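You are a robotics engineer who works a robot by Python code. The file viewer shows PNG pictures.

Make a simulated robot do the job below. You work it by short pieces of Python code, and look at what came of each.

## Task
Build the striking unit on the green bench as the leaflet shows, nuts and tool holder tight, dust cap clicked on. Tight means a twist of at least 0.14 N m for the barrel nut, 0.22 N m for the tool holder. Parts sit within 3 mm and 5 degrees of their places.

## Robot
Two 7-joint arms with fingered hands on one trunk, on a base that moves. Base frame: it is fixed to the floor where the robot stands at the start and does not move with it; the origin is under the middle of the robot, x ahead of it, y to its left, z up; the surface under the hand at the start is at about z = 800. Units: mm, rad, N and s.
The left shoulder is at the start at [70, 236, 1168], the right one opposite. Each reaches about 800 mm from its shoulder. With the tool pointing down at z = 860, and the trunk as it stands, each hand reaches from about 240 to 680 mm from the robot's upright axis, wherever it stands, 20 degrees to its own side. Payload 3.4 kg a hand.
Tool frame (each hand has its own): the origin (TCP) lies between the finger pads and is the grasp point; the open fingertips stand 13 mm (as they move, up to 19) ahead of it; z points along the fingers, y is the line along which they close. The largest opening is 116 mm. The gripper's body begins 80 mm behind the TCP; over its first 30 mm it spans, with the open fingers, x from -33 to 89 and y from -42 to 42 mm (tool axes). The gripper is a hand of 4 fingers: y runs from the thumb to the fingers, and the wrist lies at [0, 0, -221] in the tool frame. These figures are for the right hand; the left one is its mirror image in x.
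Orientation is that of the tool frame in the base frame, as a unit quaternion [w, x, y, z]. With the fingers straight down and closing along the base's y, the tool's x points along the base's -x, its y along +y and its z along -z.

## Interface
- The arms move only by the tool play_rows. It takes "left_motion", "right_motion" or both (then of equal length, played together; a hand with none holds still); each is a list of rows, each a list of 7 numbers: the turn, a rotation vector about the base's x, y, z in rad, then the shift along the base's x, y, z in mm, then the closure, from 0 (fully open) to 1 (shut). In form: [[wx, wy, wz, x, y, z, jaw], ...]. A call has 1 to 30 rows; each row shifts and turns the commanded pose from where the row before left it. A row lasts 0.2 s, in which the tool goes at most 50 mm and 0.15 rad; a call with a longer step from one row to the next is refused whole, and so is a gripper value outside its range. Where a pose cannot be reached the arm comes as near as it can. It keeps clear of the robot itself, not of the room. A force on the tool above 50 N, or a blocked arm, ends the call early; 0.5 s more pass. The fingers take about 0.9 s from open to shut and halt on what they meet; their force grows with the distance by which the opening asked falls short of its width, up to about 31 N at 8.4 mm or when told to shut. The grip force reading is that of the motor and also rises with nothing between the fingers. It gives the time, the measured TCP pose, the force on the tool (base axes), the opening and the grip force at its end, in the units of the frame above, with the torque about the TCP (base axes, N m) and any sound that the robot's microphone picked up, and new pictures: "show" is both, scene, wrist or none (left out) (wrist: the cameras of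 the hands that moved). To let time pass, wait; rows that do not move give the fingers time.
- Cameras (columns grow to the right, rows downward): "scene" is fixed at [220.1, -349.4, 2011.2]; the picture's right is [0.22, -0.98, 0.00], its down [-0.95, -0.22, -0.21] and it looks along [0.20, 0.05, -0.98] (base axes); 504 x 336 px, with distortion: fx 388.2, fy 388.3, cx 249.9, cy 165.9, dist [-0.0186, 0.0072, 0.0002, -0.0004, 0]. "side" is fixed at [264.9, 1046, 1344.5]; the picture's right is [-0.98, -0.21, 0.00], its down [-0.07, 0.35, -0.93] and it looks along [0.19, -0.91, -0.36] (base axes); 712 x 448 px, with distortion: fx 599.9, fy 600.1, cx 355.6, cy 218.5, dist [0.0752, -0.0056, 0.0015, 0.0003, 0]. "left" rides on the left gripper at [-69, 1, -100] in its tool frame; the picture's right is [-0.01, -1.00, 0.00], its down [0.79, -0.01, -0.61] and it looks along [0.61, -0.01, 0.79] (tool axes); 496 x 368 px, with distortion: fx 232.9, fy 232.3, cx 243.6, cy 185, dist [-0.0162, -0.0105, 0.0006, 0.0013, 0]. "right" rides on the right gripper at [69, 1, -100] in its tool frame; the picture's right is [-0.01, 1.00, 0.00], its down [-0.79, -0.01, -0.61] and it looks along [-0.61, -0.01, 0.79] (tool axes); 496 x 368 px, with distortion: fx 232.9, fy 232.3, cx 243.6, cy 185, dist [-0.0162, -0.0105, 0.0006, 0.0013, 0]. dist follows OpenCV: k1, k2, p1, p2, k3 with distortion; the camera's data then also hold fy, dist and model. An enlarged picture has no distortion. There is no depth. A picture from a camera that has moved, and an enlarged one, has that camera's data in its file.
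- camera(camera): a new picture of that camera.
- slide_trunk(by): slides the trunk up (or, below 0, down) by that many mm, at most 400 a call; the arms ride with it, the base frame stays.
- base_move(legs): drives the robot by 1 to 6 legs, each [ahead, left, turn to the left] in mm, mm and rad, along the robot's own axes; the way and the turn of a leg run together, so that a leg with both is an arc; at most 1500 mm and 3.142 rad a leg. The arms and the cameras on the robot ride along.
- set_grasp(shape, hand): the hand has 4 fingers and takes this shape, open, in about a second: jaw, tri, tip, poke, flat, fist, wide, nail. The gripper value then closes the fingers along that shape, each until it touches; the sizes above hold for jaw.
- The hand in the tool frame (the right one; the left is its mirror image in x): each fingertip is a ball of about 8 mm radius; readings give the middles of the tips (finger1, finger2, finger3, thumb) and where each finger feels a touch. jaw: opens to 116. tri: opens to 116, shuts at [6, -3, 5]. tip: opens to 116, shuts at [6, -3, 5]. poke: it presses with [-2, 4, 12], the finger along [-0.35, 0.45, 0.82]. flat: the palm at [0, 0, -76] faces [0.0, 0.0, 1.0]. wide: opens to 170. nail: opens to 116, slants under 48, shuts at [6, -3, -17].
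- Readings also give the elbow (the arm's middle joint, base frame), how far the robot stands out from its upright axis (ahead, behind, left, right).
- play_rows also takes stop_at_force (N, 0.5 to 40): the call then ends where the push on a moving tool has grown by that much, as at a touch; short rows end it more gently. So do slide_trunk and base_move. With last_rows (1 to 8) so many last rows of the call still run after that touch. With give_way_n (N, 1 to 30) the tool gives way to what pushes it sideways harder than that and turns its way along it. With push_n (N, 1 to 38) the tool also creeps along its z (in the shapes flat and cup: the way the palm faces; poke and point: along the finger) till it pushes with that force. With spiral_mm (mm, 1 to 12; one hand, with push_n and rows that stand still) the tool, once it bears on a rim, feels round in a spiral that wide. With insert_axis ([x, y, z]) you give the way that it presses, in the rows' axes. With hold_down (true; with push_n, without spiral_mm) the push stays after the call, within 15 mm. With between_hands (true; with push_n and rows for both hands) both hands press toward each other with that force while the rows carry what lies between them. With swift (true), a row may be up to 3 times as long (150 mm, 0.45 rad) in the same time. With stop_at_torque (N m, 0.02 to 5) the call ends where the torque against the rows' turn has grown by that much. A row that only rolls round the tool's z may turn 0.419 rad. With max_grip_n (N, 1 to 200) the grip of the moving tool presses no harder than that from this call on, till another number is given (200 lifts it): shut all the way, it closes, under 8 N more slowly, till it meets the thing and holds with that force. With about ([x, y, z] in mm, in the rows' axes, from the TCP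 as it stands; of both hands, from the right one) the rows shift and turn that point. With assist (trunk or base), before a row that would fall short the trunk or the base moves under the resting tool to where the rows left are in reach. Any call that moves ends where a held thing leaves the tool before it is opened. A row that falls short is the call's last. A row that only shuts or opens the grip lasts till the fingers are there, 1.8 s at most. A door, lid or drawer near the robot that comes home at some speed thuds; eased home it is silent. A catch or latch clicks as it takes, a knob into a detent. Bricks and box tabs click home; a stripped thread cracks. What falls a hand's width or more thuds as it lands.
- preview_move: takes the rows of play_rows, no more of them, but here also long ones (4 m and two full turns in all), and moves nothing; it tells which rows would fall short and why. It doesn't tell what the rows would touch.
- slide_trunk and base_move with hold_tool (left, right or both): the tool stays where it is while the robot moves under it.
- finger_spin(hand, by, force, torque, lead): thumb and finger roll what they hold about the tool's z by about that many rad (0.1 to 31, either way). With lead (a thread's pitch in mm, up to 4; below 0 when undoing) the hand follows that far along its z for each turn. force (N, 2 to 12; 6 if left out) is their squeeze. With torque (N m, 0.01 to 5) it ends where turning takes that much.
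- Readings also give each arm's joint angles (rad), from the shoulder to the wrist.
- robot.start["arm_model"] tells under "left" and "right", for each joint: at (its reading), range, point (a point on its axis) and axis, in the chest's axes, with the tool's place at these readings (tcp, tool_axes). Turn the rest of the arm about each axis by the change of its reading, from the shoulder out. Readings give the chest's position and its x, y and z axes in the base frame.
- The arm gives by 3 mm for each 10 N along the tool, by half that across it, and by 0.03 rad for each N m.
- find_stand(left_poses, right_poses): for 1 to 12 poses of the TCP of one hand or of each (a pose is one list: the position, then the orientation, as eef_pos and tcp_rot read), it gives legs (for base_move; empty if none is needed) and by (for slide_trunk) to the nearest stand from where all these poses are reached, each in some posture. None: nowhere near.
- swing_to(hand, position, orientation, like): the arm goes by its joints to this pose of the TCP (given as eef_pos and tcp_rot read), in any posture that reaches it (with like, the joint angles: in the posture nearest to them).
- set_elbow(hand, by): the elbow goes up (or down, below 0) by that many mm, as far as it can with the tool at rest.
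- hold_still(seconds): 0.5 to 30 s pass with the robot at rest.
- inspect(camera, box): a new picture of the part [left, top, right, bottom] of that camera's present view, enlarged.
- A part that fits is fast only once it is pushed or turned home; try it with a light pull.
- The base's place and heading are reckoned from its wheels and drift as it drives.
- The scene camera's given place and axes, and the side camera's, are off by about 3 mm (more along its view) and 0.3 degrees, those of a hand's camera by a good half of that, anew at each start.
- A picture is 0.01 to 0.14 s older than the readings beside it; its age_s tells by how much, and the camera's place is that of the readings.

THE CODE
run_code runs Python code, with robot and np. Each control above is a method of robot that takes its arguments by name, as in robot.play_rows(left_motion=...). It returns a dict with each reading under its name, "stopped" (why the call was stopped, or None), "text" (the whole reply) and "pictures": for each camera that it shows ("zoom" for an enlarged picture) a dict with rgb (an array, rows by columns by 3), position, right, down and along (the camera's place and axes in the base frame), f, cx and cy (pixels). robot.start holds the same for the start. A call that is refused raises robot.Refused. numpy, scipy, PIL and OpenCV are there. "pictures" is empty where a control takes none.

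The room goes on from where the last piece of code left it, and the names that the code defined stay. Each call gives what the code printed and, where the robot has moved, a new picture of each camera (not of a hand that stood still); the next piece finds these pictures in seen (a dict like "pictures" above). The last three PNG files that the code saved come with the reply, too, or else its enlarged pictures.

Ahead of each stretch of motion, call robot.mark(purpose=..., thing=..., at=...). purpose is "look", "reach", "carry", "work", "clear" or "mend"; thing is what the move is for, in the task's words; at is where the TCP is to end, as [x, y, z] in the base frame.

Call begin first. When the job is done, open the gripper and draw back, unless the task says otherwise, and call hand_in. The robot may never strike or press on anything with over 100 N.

Request:
begin()

```text
The code runs in /workdir/runs/start0.
clock: 0.0
left_eef_pos: [411.4, -14.7, 1118.1]
left_tcp_rot: [0.0, -0.001, 1.0, 0.001]
left_wrist_force: [1.1, -0.1, -0.4]
left_wrist_torque: [0.01, -0.01, 0.0]
left_width: 115.8
left_grasp_force: 0.1
left_shape: jaw
left_fingertips: [[-18.9, 65.7, 5.1], [19.1, 66.4, 4.9], [18.7, -66.4, 4.5], [-18.4, -66.1, 5.0]]
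left_joint angles: [1.789, 0.202, -1.281, 1.545, -1.354, 1.902, -0.162]
left_elbow: [335.1, 265.5, 1235.5]
right_eef_pos: [375.1, -425.4, 1110.6]
right_tcp_rot: [-0.001, 0.0, 1.0, 0.0]
right_wrist_force: [0.1, -0.1, 0.9]
right_wrist_torque: [-0.01, -0.02, 0.03]
right_width: 115.9
right_grasp_force: 0.0
right_shape: jaw
right_fingertips: [[19.1, 65.6, 5.1], [-19.3, 65.7, 5.0], [-18.6, -65.5, 5.8], [18.3, -65.9, 5.2]]
right_joint angles: [0.185, 2.03, 0.037, 1.857, -1.07, 1.653, 1.845]
right_elbow: [77.5, -481.4, 1295.1]
trunk travel left (down, up): [-675.0, 265.0]
robot x, y, heading: [1.6, 3.3, 0.001]
stands out: [507.0, 263.0, 328.0, 553.0]
chest position: [2.5, -1.5, 1169.5]
chest axes: [[1.0, 0.0, -0.0023], [0.0, 1.0, 0.0015], [0.0023, -0.0015, 1.0]]
at 0 s; pictures: scene, right, left, side
```

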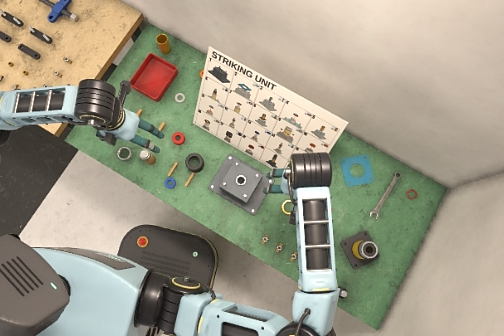

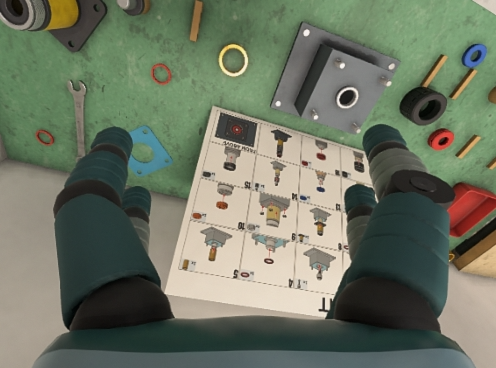

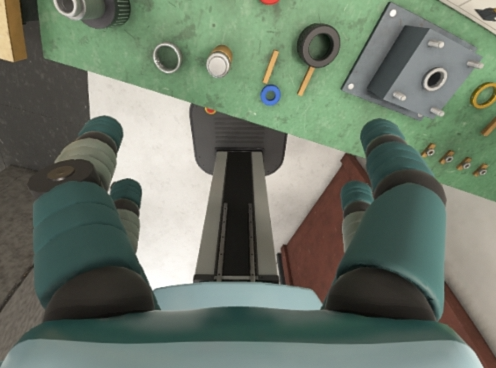

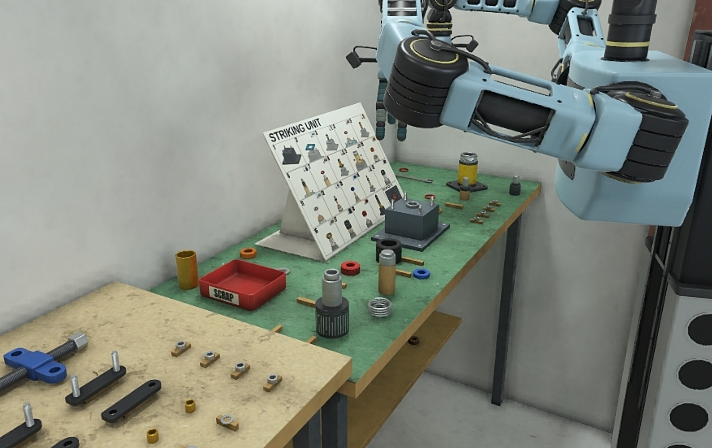

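```python
import numpy as np, cv2, json
from PIL import Image
print(robot.start.keys())
print(robot.start['pictures']['scene'].keys())
print(json.dumps(robot.start['arm_model'], default=lambda o: np.round(o,3).tolist())[:4000])
r=robot.inspect(camera='scene', box=[185,40,355,175])
print(r['text'])
z=r['pictures']['zoom']; print(z['rgb'].shape,{k:v for k,v in z.items() if k!='rgb'})
Image.fromarray(z['rgb']).save('a.png')
```

```text
dict_keys(['stopped', 'text', 'clock', 'left_eef_pos', 'left_tcp_rot', 'left_wrist_force', 'left_wrist_torque', 'left_width', 'left_grasp_force', 'left_shape', 'left_fingertips', 'left_joint angles', 'left_elbow', 'right_eef_pos', 'right_tcp_rot', 'right_wrist_force', 'right_wrist_torque', 'right_width', 'right_grasp_force', 'right_shape', 'right_fingertips', 'right_joint angles', 'right_elbow', 'trunk travel left (down, up)', 'robot x, y, heading', 'stands out', 'chest position', 'chest axes', 'pictures', 'arm_model'])
dict_keys(['position', 'right', 'down', 'along', 'f', 'cx', 'cy', 'fy', 'dist', 'model', 'age_s', 'rgb'])
{"left": {"at": [1.78966, 0.20263, -1.28055, 1.54427, -1.35455, 1.90311, -0.16144], "range": [[-1.15192, 2.96706], [-0.40143, 2.56563], [-2.56563, 2.56563], [0.03491, 2.51327], [-2.86234, 2.86234], [-2.00713, 2.00713], [-3.00197, 3.00197]], "point": [[67.3, 171.0, 0.0], [67.3, 237.9, -0.1], [145.8, 254.4, 17.5], [332.3, 266.1, 67.8], [374.2, 182.0, 105.6], [405.3, -10.4, 173.4], [405.5, -10.5, 118.4]], "axis": [[0.0, -1.0, 0.0015], [-0.2194, 0.0015, 0.9756], [-0.9557, -0.2016, -0.2146], [0.2664, -0.2817, -0.9218], [-0.1506, 0.9324, -0.3285], [0.987, 0.1606, 0.0034], [-0.0038, 0.0019, 1.0]], "slides": [false, false, false, false, false, false, false], "tcp": [406.1, -10.8, -48.0], "tool_axes": [[-1.0, 0.0001, -0.0038], [0.0002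, 1.0, -0.0019], [0.0038, -0.0019, -1.0]]}, "right": {"at": [0.18483, 2.03069, 0.03648, 1.8579, -1.06971, 1.65318, 1.84429], "range": [[-1.15192, 2.96706], [-0.40143, 2.56563], [-2.56563, 2.56563], [0.03491, 2.51327], [-2.86234, 2.86234], [-2.00713, 2.00713], [-3.00197, 3.00197]], "point": [[67.3, -167.4, 0.5], [67.3, -234.3, 0.6], [60.6, -307.8, 36.5], [72.7, -478.8, 126.5], [171.5, -477.1, 148.5], [369.5, -421.5, 166.1], [369.7, -421.6, 111.1]], "axis": [[0.0, -1.0, 0.0015], [-0.9825, -0.0003, -0.1861], [-0.0826, -0.8955, 0.4374], [-0.2024, 0.4448, 0.8725], [0.9593, 0.2693, 0.0852], [-0.2701, 0.9628, -0.003], [0.0036, -0.0021, -1.0]], "slides": [false, false, false, false, false, false, false], "tcp": [370.3, -422.0, -55.3], "tool_axes": [[-1.0, 0.0, -0.0036], [0.0, 1.0, -0.0021], [0.0036, -0.0021, -1.0]]}}
2.45 times; it has an f, cx and cy of its own
(332, 504, 3) {'position': array([ 220.1, -349.4, 2011.2]), 'right': array([ 0.22  , -0.9755,  0.    ]), 'down': array([-0.9543, -0.2152, -0.2073]), 'along': array([ 0.2022,  0.0456, -0.9783]), 'f': 950.7, 'cx': 202.4, 'cy': 309.2, 'age_s': 0.049}
at 0 s; pictures: a.png
```

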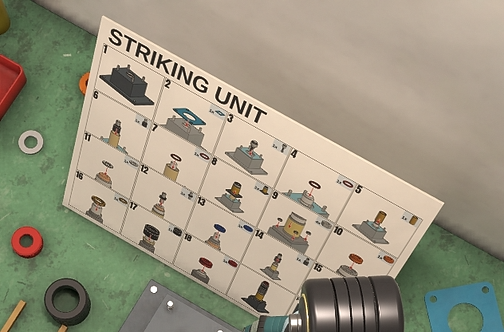

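```python
def zoom(cam, box, name=None, up=1):
    r=robot.inspect(camera=cam, box=[int(round(b)) for b in box])
    z=r['pictures']['zoom']
    im=Image.fromarray(z['rgb'])
    if up!=1: im=im.resize((int(im.width*up),int(im.height*up)),Image.LANCZOS)
    if name: im.save(name)
    print(cam,box,z['rgb'].shape,r['text'])
    return z
z1=zoom('scene',[195,50,279,106],'a.png',2)
z2=zoom('right',[160,95,380,320],'b.png',2)
z3=zoom('side',[255,95,415,265],'c.png',2)
```

```text
scene [195, 50, 279, 106] (332, 504, 3) 5.90 times; it has an f, cx and cy of its own
right [160, 95, 380, 320] (369, 496, 3) 1.61 times; it has an f, cx and cy of its own
side [255, 95, 415, 265] (449, 712, 3) 2.65 times; it has an f, cx and cy of its own
at 0 s; pictures: a.png, b.png, c.png
```

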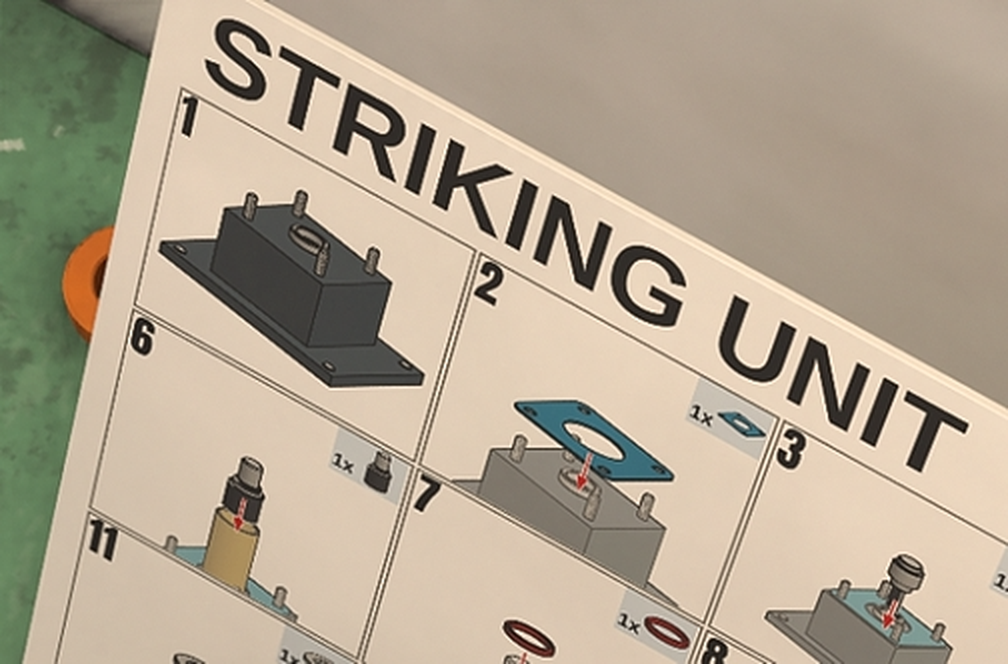

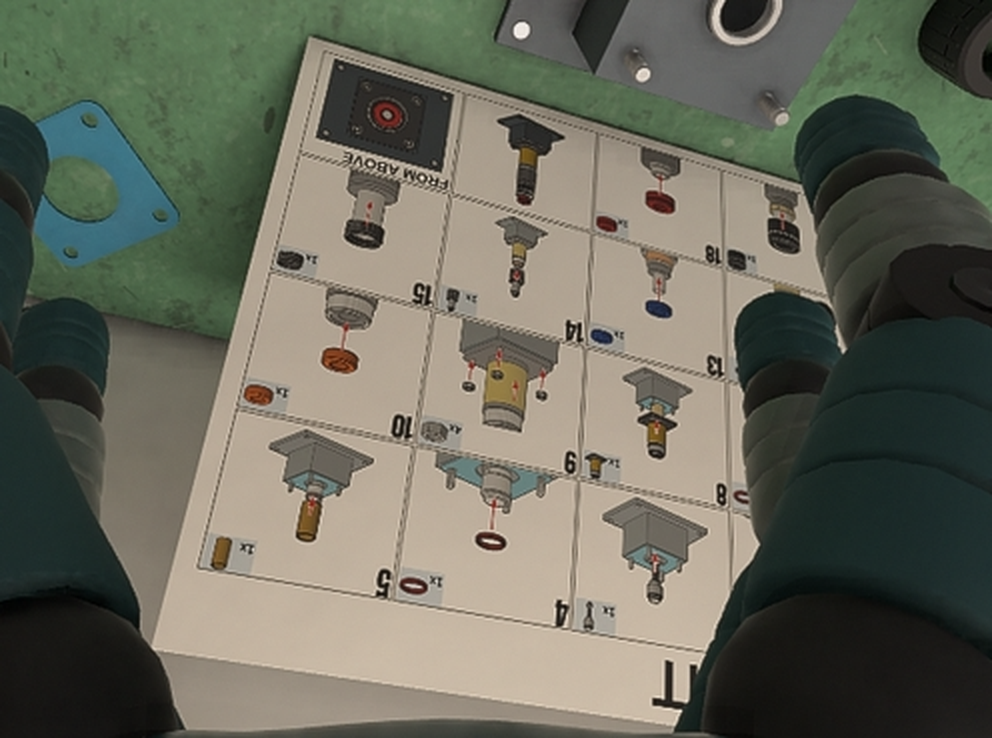

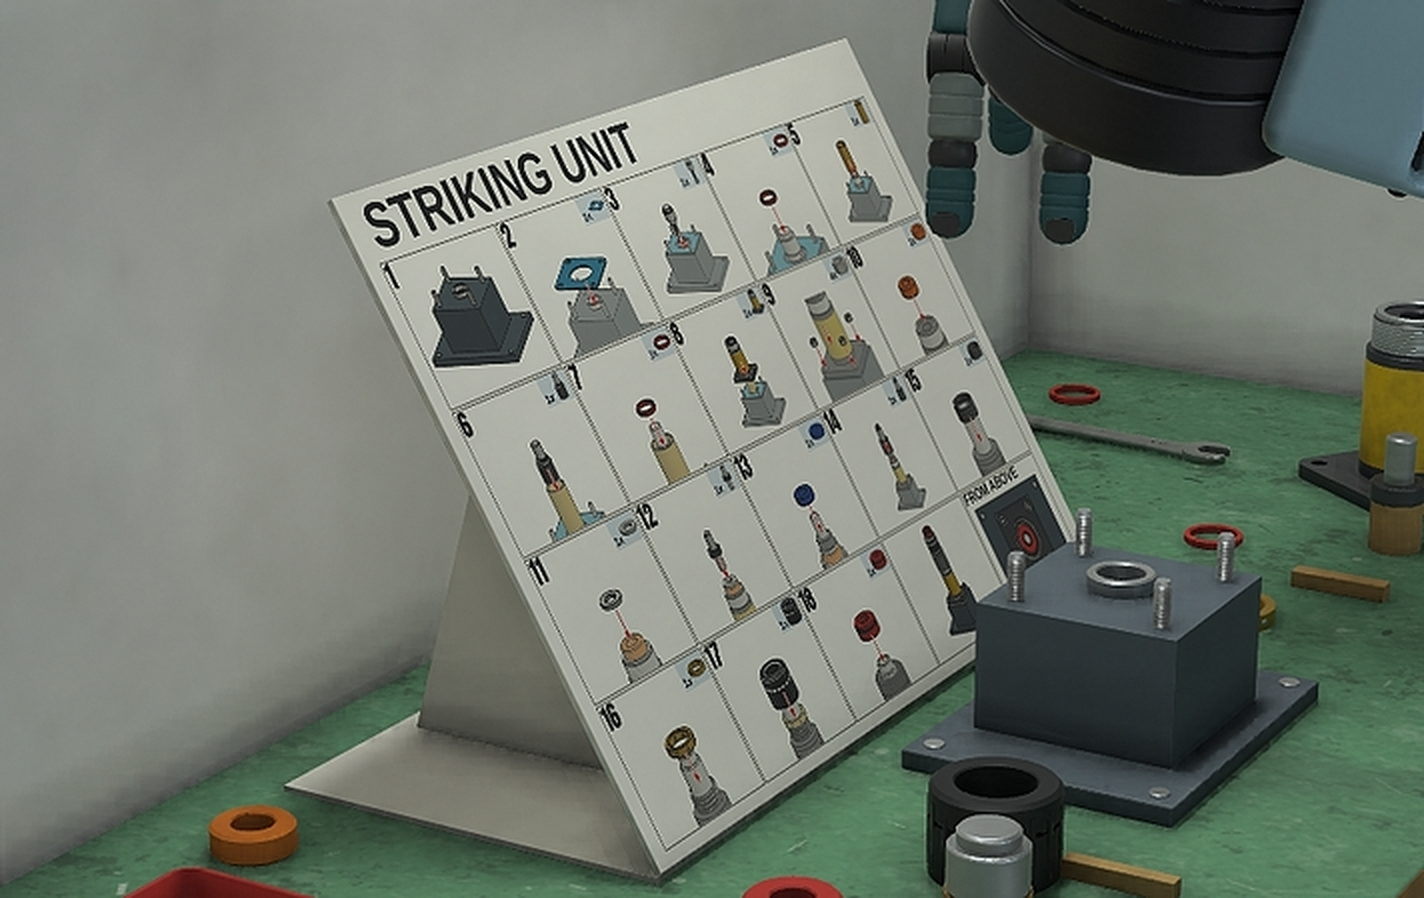

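```python
def camK(c):
    return np.array([[c['f'],0,c['cx']],[0,c.get('fy',c['f']),c['cy']],[0,0,1.]])
def camR(c):
    return np.array([c['right'],c['down'],c['along']],float)
def proj(c,P):
    P=np.atleast_2d(np.array(P,float))
    X=(P-np.array(c['position']))@camR(c).T
    d=np.array(c.get('dist',[0,0,0,0,0]),float)
    uv,_=cv2.projectPoints(X.reshape(-1,1,3),np.zeros(3),np.zeros(3),camK(c),d)
    return uv.reshape(-1,2)
def ray(c,uv):
    d=np.array(c.get('dist',[0,0,0,0,0]),float)
    n=cv2.undistortPoints(np.array(uv,float).reshape(-1,1,2),camK(c),d).reshape(-1,2)
    v=np.c_[n,np.ones(len(n))]@np.linalg.inv(camR(c)).T
    return v/np.linalg.norm(v,axis=1)[:,None]
def onz(c,uv,z):
    v=ray(c,uv); p=np.array(c['position'],float)
    return (p+v*((z-p[2])/v[:,2])[:,None]).squeeze()
def tri(obs):
    A=np.zeros((3,3));b=np.zeros(3)
    for c,uv in obs:
        v=ray(c,uv)[0];M=np.eye(3)-np.outer(v,v);A+=M;b+=M@np.array(c['position'],float)
    P=np.linalg.solve(A,b)
    res=[np.linalg.norm(np.cross(P-np.array(c['position']),ray(c,uv)[0])) for c,uv in obs]
    return P,np.round(res,2)
S0=robot.start['pictures']
def zq(cam,box):
    return robot.inspect(camera=cam, box=[int(round(b)) for b in box])['pictures']['zoom']
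def mosaic(cam,box,k=6):
    # undistorted k-times picture of a region, stitched from 6x zooms
    c=robot.camera(camera=cam)['pictures'][cam]
    H,W=c['rgb'].shape[:2]
    tw,th=W//k,H//k
    l,t,r_,b=box
    f=c['f']*k
    out=dict(position=c['position'],right=c['right'],down=c['down'],along=c['along'],f=f,cx=(c['cx']-l)*k,cy=(c['cy']-t)*k)
    OW,OH=(r_-l)*k,(b-t)*k
    acc=np.zeros((OH,OW,3));wt=np.zeros((OH,OW))
    xs=np.linspace(l,r_-tw,max(1,int(np.ceil((r_-l-tw)/(tw*0.85)))+1))
    ys=np.linspace(t,b-th,max(1,int(np.ceil((b-t-th)/(th*0.85)))+1))
    for y in ys:
        for x in xs:
            x=min(max(x,0),W-tw); y=min(max(y,0),H-th)
            z=zq(cam,[x,y,x+tw,y+th])
            s=f/z['f']
            M=np.array([[s,0,out['cx']-s*z['cx']],[0,s,out['cy']-s*z['cy']]])
            h,w=z['rgb'].shape[:2]
            ww=np.minimum.outer(np.minimum(np.arange(h)+1,h-np.arange(h)),np.minimum(np.arange(w)+1,w-np.arange(w))).astype(np.float32)
            wi=cv2.warpAffine(ww,M,(OW,OH))
            acc+=cv2.warpAffine(z['rgb'].astype(np.float32),M,(OW,OH),flags=cv2.INTER_CUBIC,borderMode=cv2.BORDER_REPLICATE)*wi[...,None];wt+=wi
    out['rgb']=np.clip(acc/np.maximum(wt,1e-6)[...,None],0,255).astype(np.uint8)
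    return out
import time
t=time.time()
MS=mosaic('scene',[60,10,460,330])
print(time.time()-t)
Image.fromarray(MS['rgb']).save('a.png')
print(MS['rgb'].shape)
```

```text
65.55598664283752
(1920, 2400, 3)
at 0 s; pictures: none, as the robot has not moved
```

View /workdir/runs/start0/a.png

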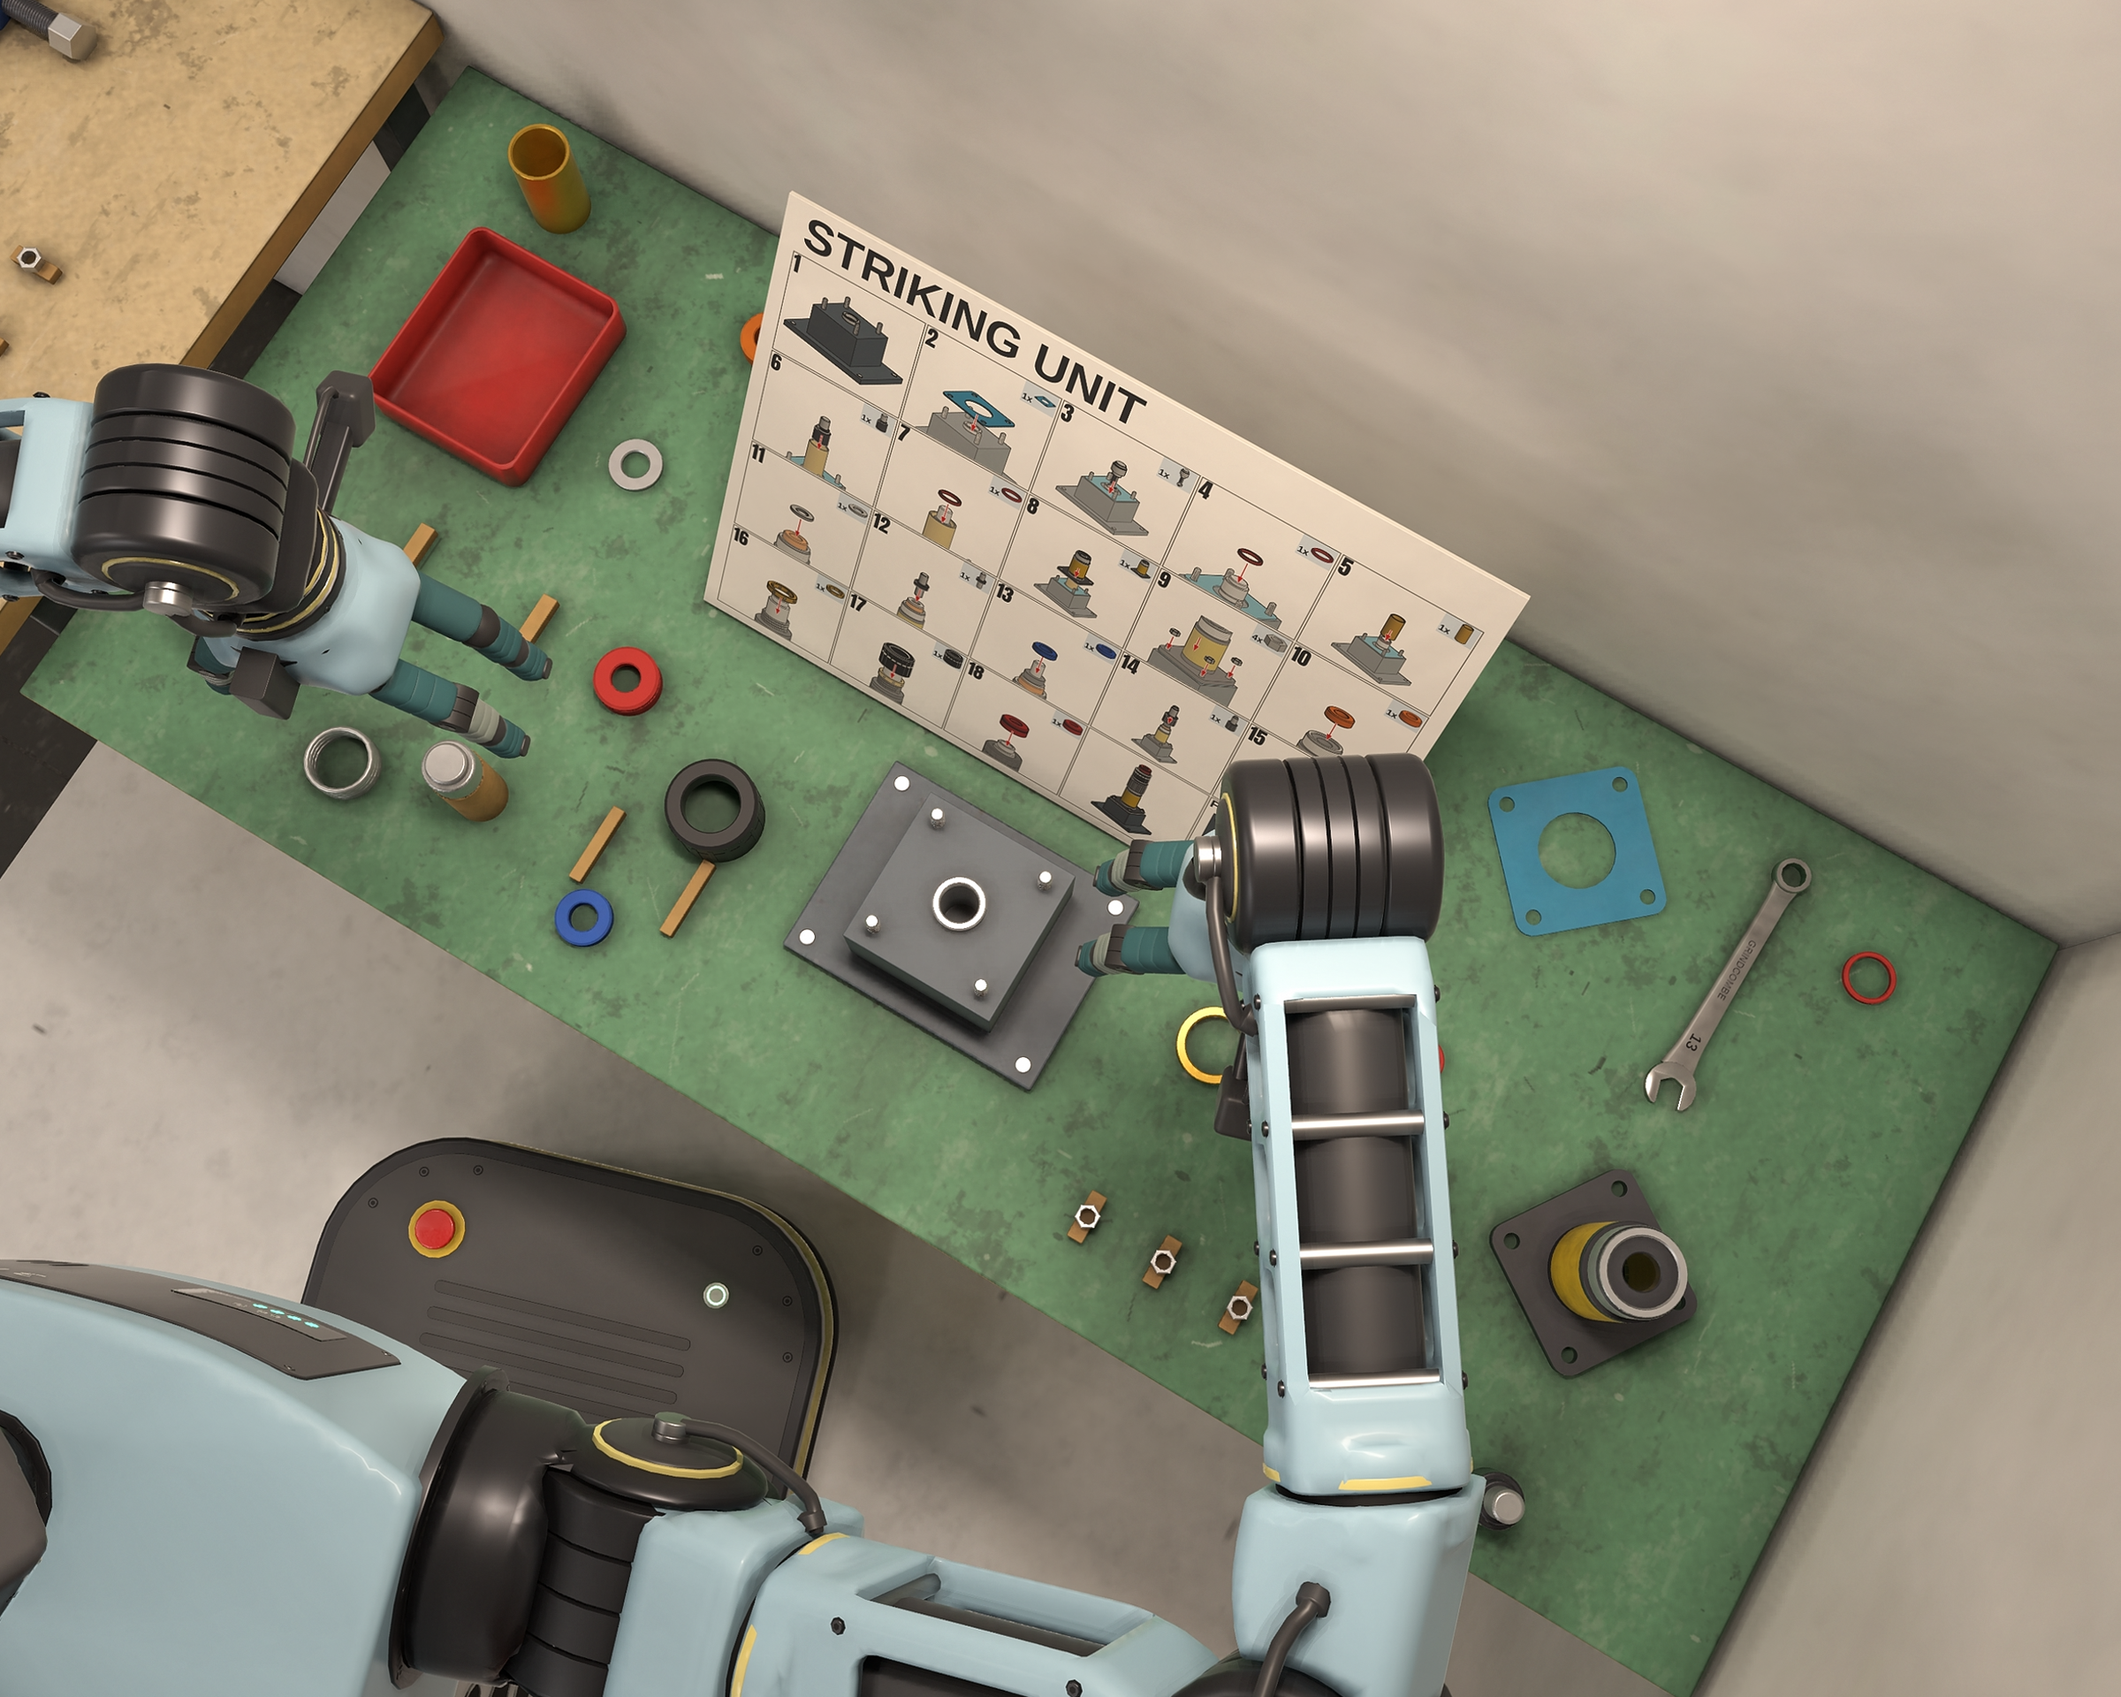

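```python
t=time.time()
Image.fromarray(MS['rgb']).save('MS.png')
MD=mosaic('side',[150,95,550,385])
Image.fromarray(MD['rgb']).save('MD.png')
print(time.time()-t)
MR=mosaic('right',[0,0,496,320],k=4)
Image.fromarray(MR['rgb']).save('MR.png')
ML=mosaic('left',[0,0,496,190],k=4)
Image.fromarray(ML['rgb']).save('ML.png')
print(time.time()-t)
```

```text
41.70120096206665
77.74186968803406
at 0 s; pictures: MR.png, ML.png
```

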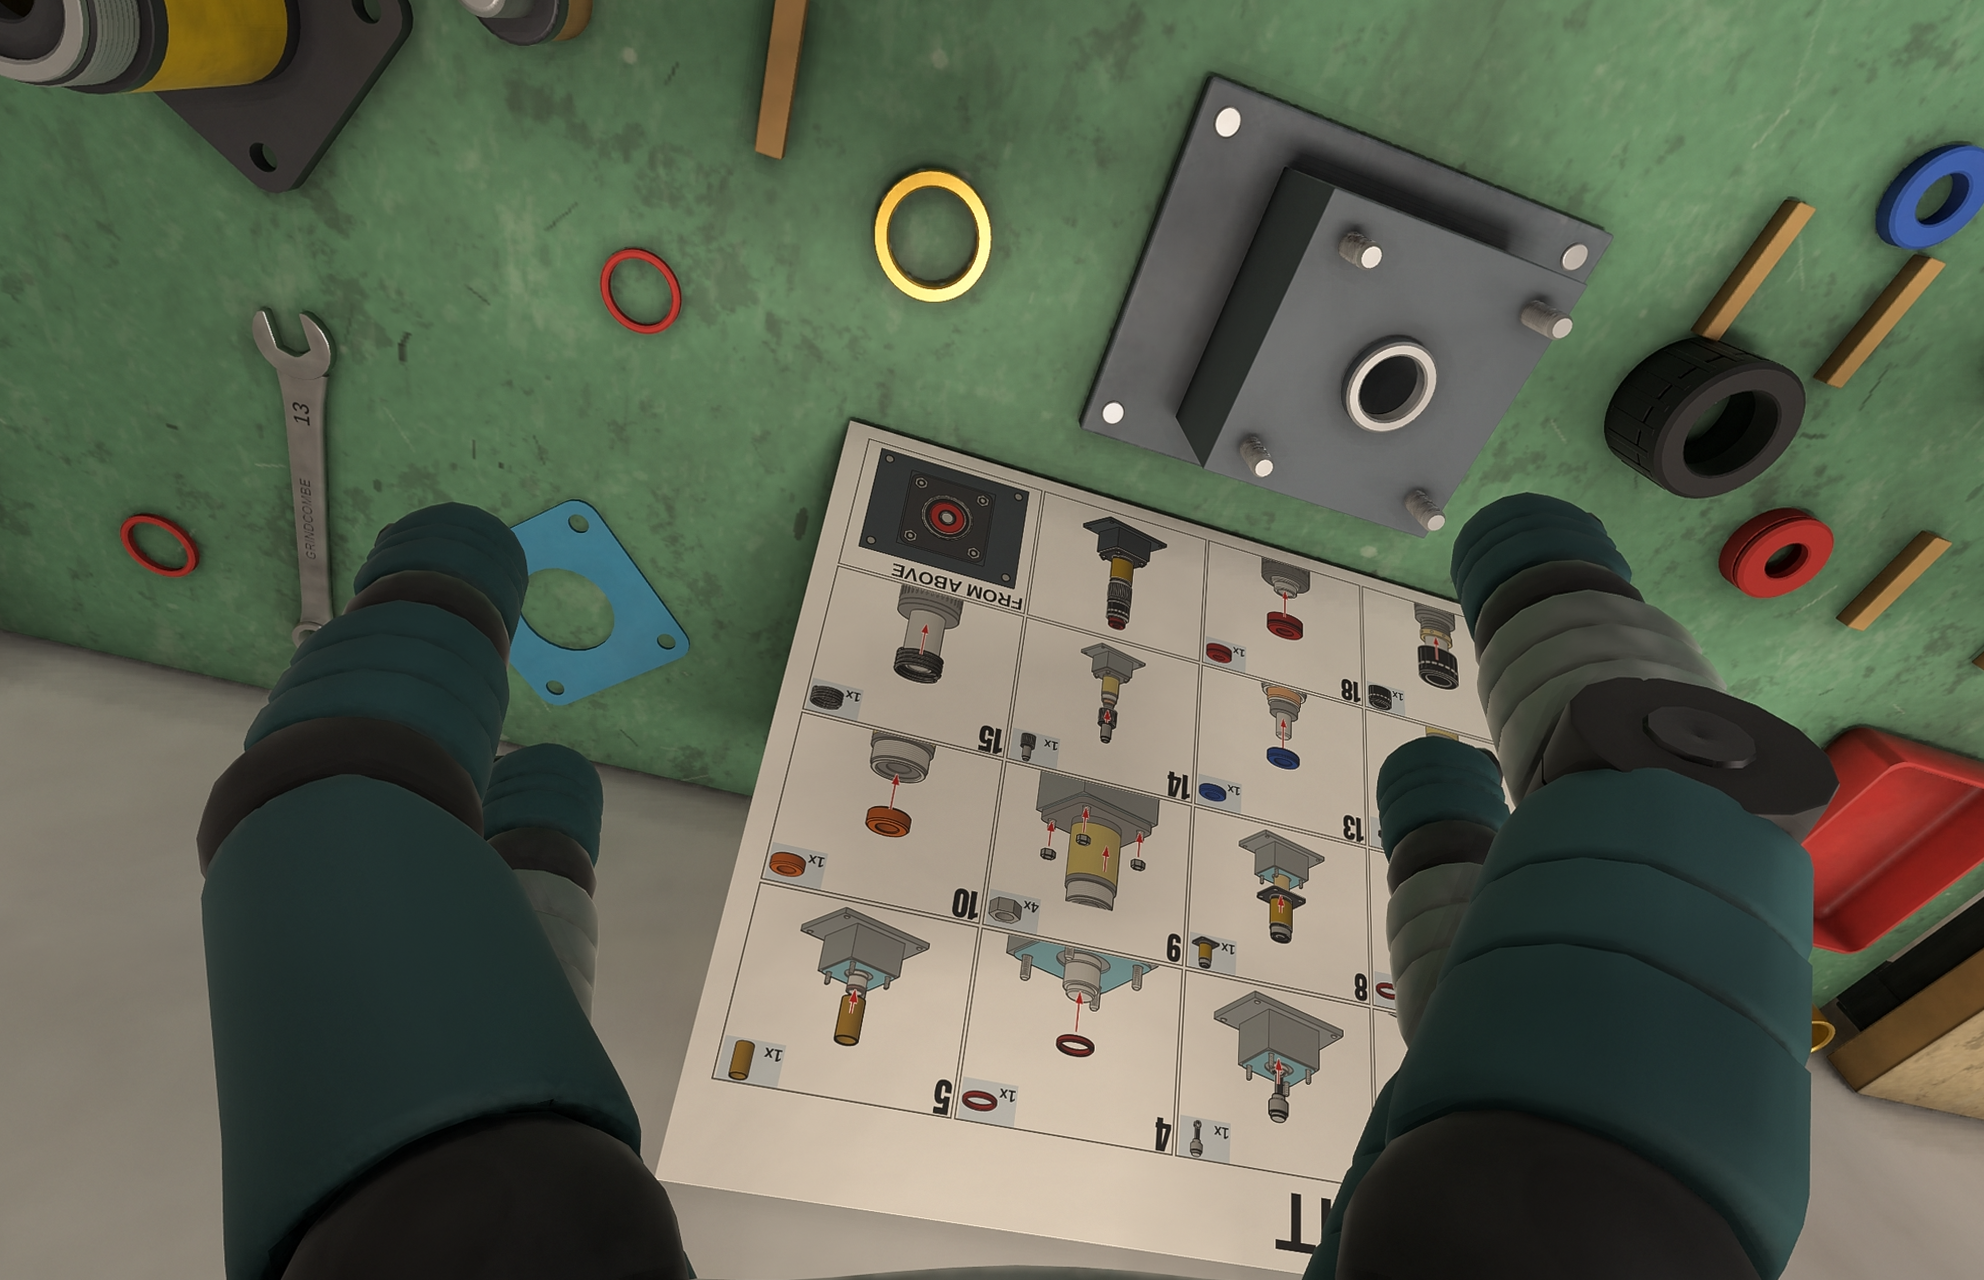

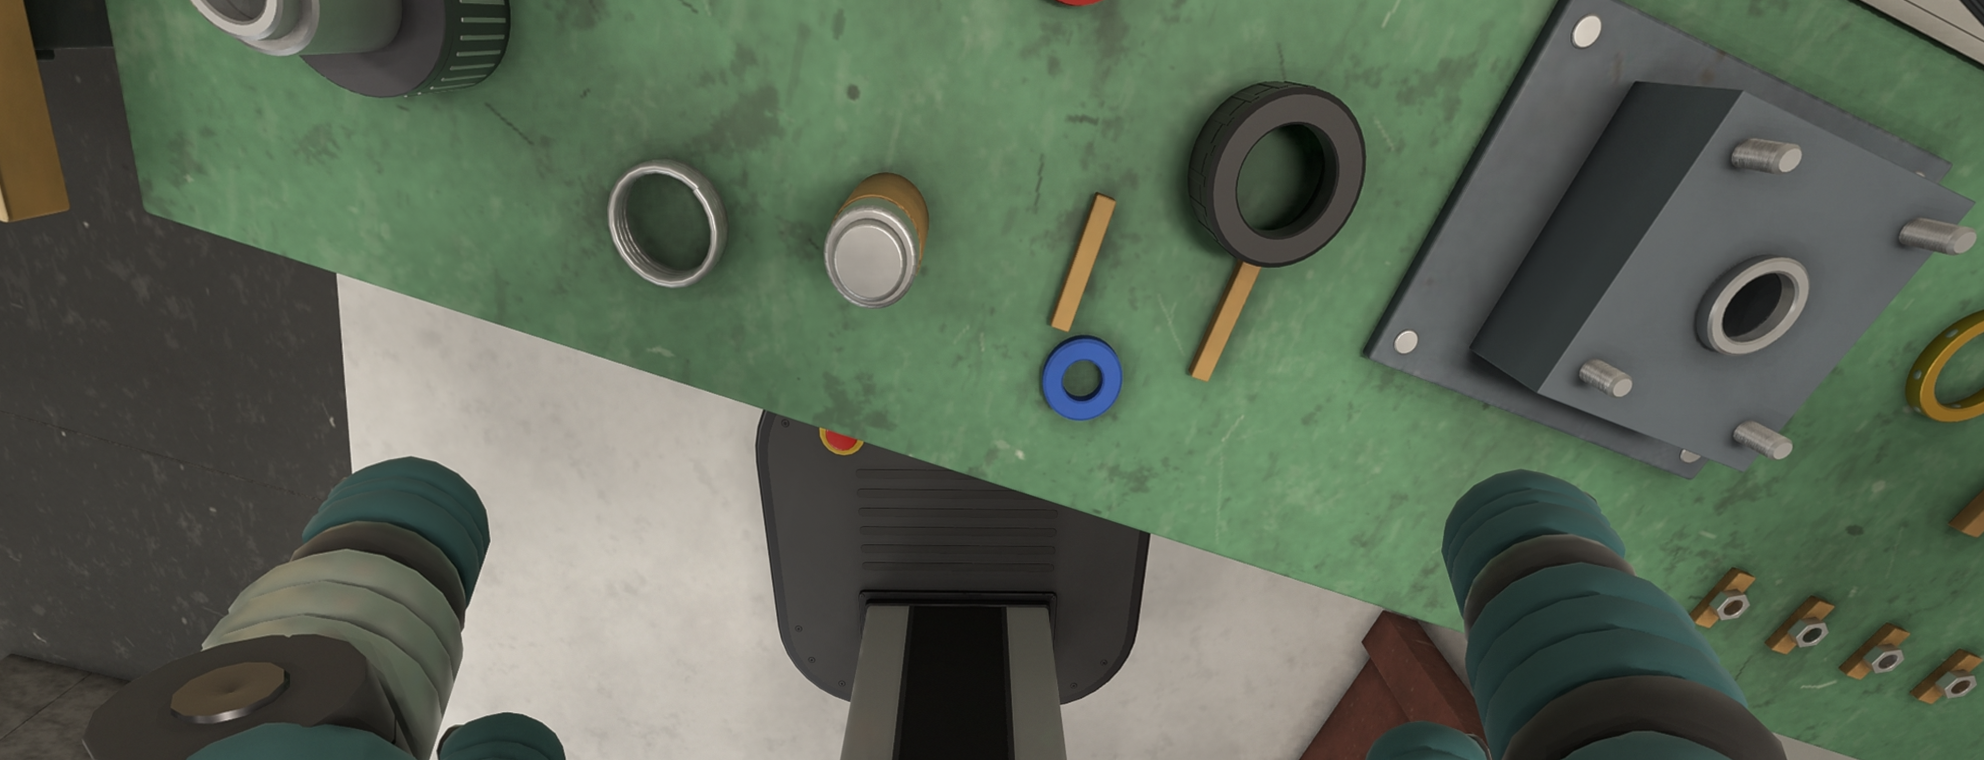

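View /workdir/runs/start0/MD.png

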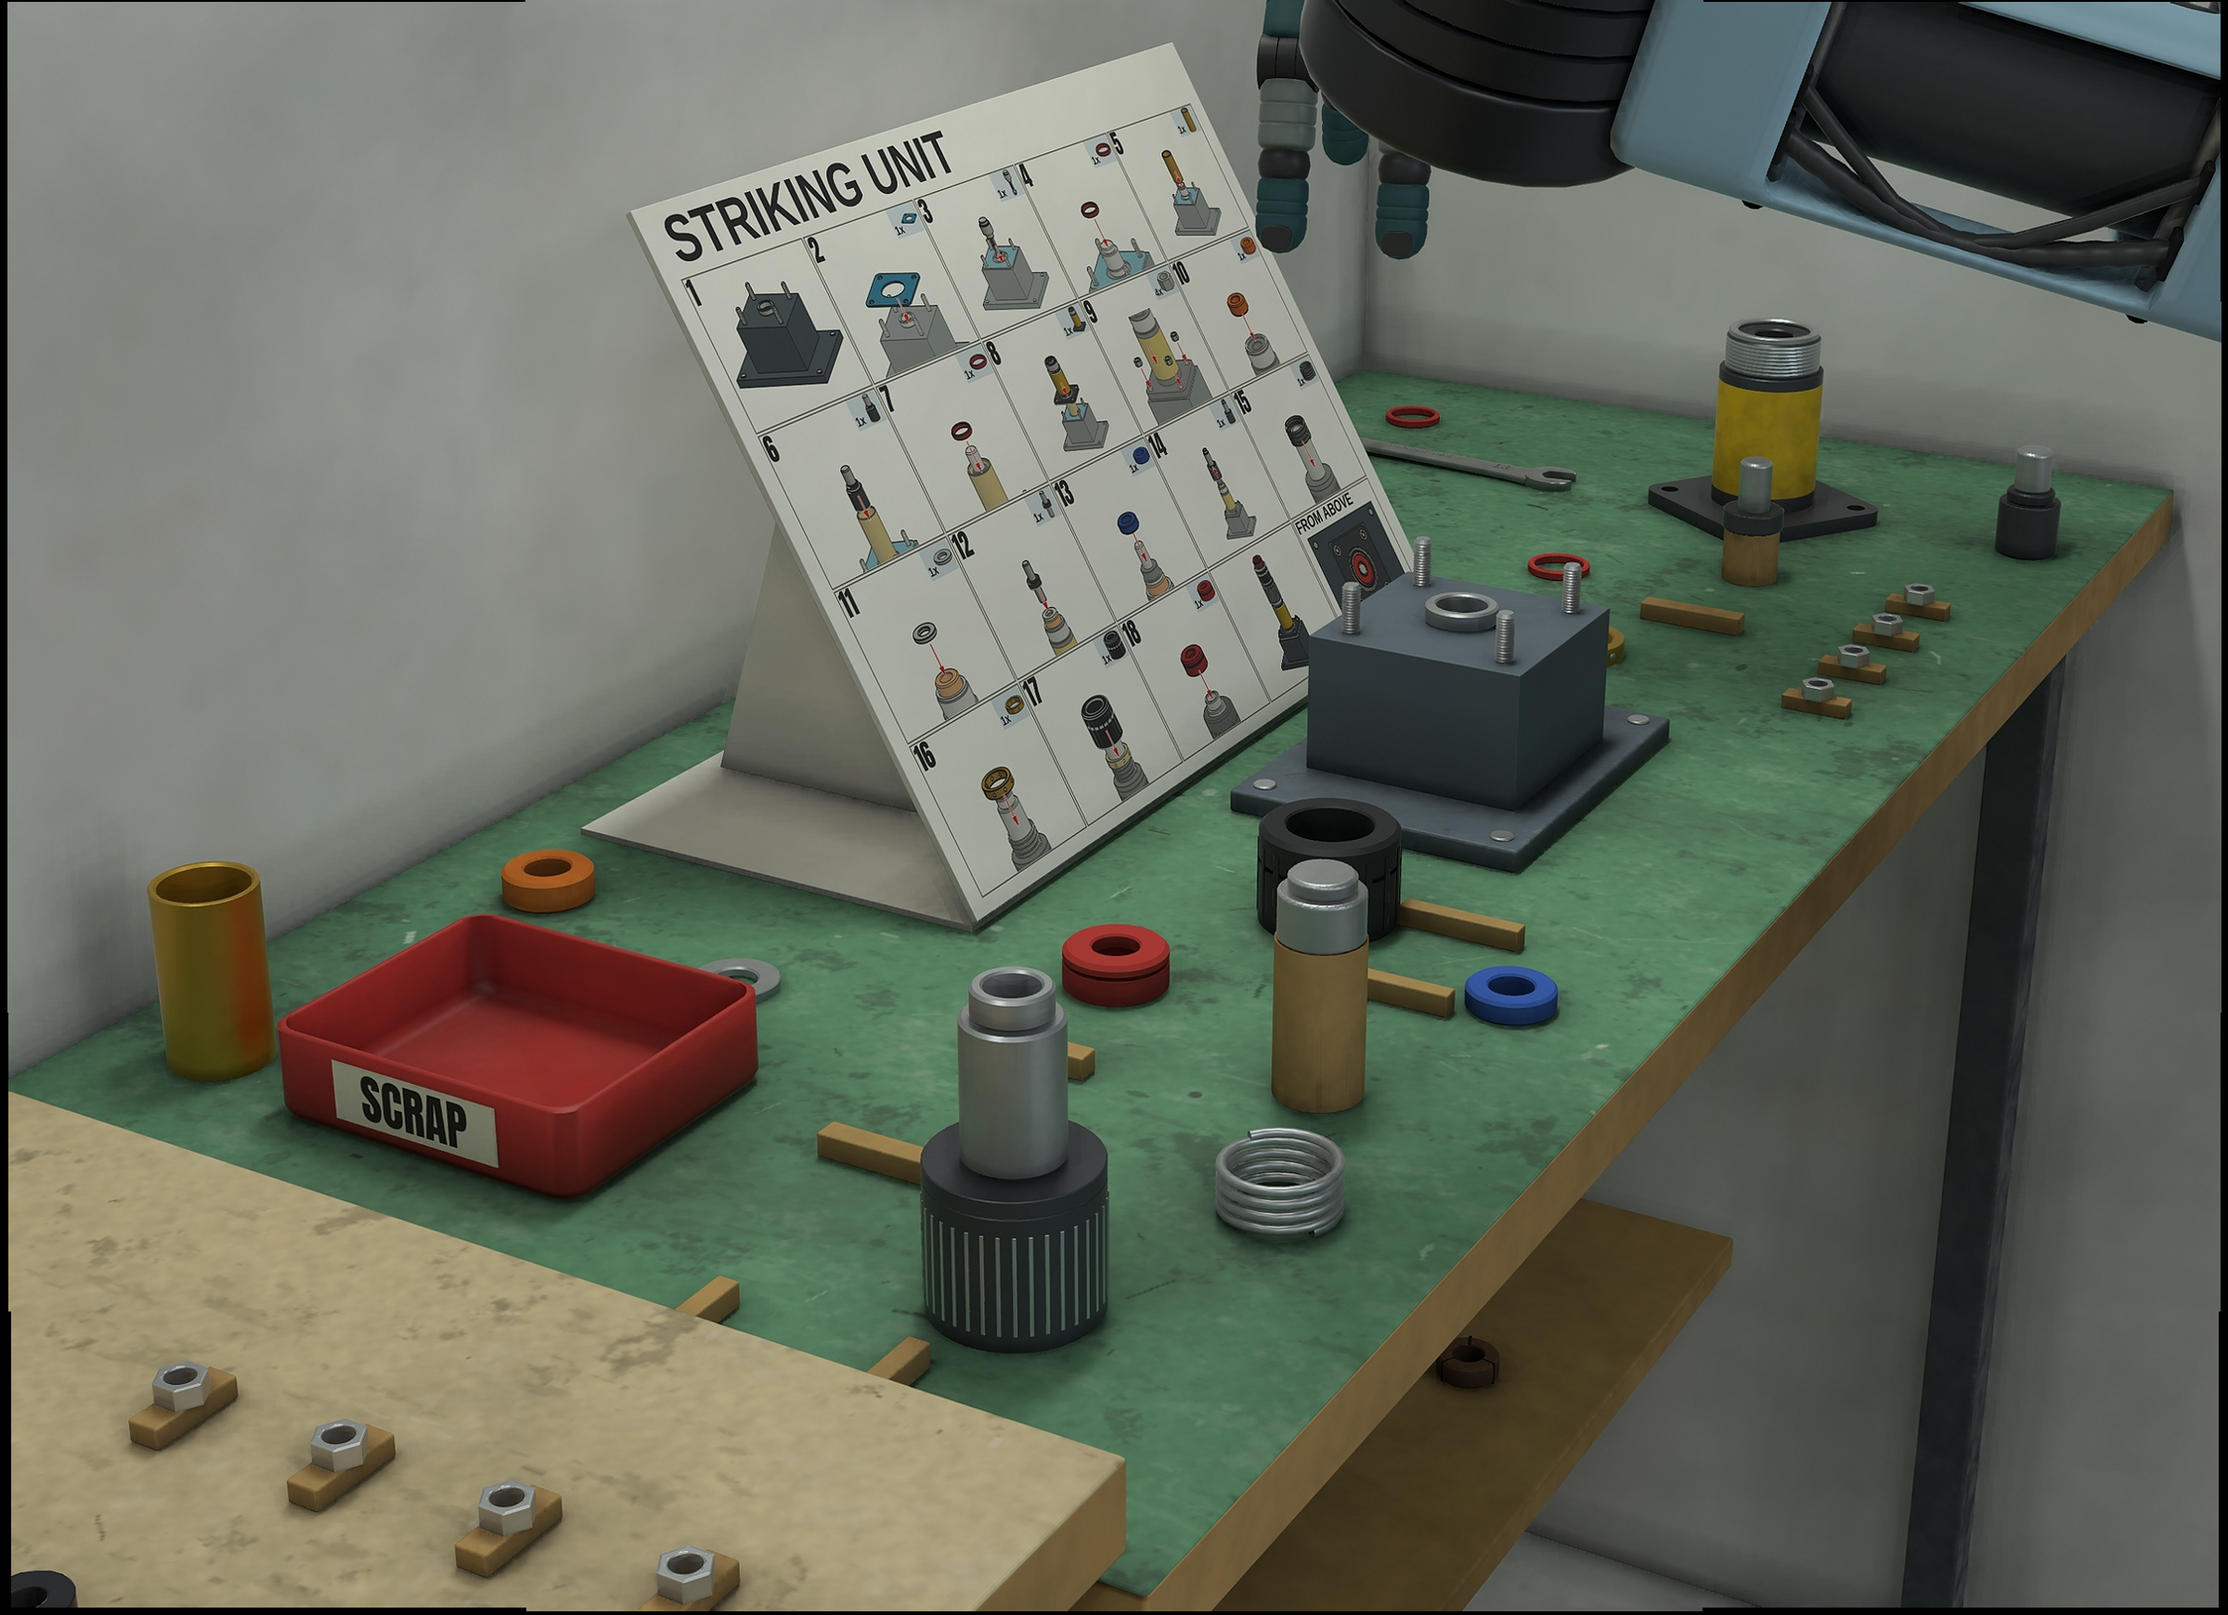

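```python
sS=2400/2156; sD=2400/2268
cS=np.array([[803,196],[1556,606],[0,0],[716,610]])*sS
cD=np.array([[643,214],[1193,43],[0,0],[995,936]])*sD
TL,r1=tri([(MS,cS[0]),(MD,cD[0])]);TR,r2=tri([(MS,cS[1]),(MD,cD[1]),(MR,[657,1180])]);BL,r3=tri([(MS,cS[3]),(MD,cD[3])])
print(TL,r1,TR,r2,BL,r3)
BR=TR+BL-TL
print(BR,proj(MR,BR),np.linalg.norm(TR-TL),np.linalg.norm(BL-TL))
def rect(c,s=5):
    W=int(np.linalg.norm(TR-TL)*s);H=int(np.linalg.norm(BL-TL)*s)
    src=proj(c,[TL,TR,BR,BL]).astype(np.float32)
    Hm=cv2.getPerspectiveTransform(src,np.float32([[0,0],[W,0],[W,H],[0,H]]))
    return cv2.warpPerspective(c['rgb'],Hm,(W,H),flags=cv2.INTER_CUBIC)
LS=rect(MS);LD=rect(MD);LR=rect(MR)
Image.fromarray(LS).save('a.png');Image.fromarray(LD).save('b.png');Image.fromarray(LR).save('c.png')
```

```text
[ 709.83138407 -127.01869895 1063.86628898] [0.16 0.16] [ 583.0438985  -525.5101168  1064.36346401] [1.33 1.39 2.01] [567.68348497 -80.7402906  804.59499695] [0.38 0.38]
[ 440.8959994  -479.23170845  805.09217198] [[853.27691143 419.89367536]] 418.1754700869567 299.2813378268624
at 0 s; pictures: none, as the robot has not moved
```

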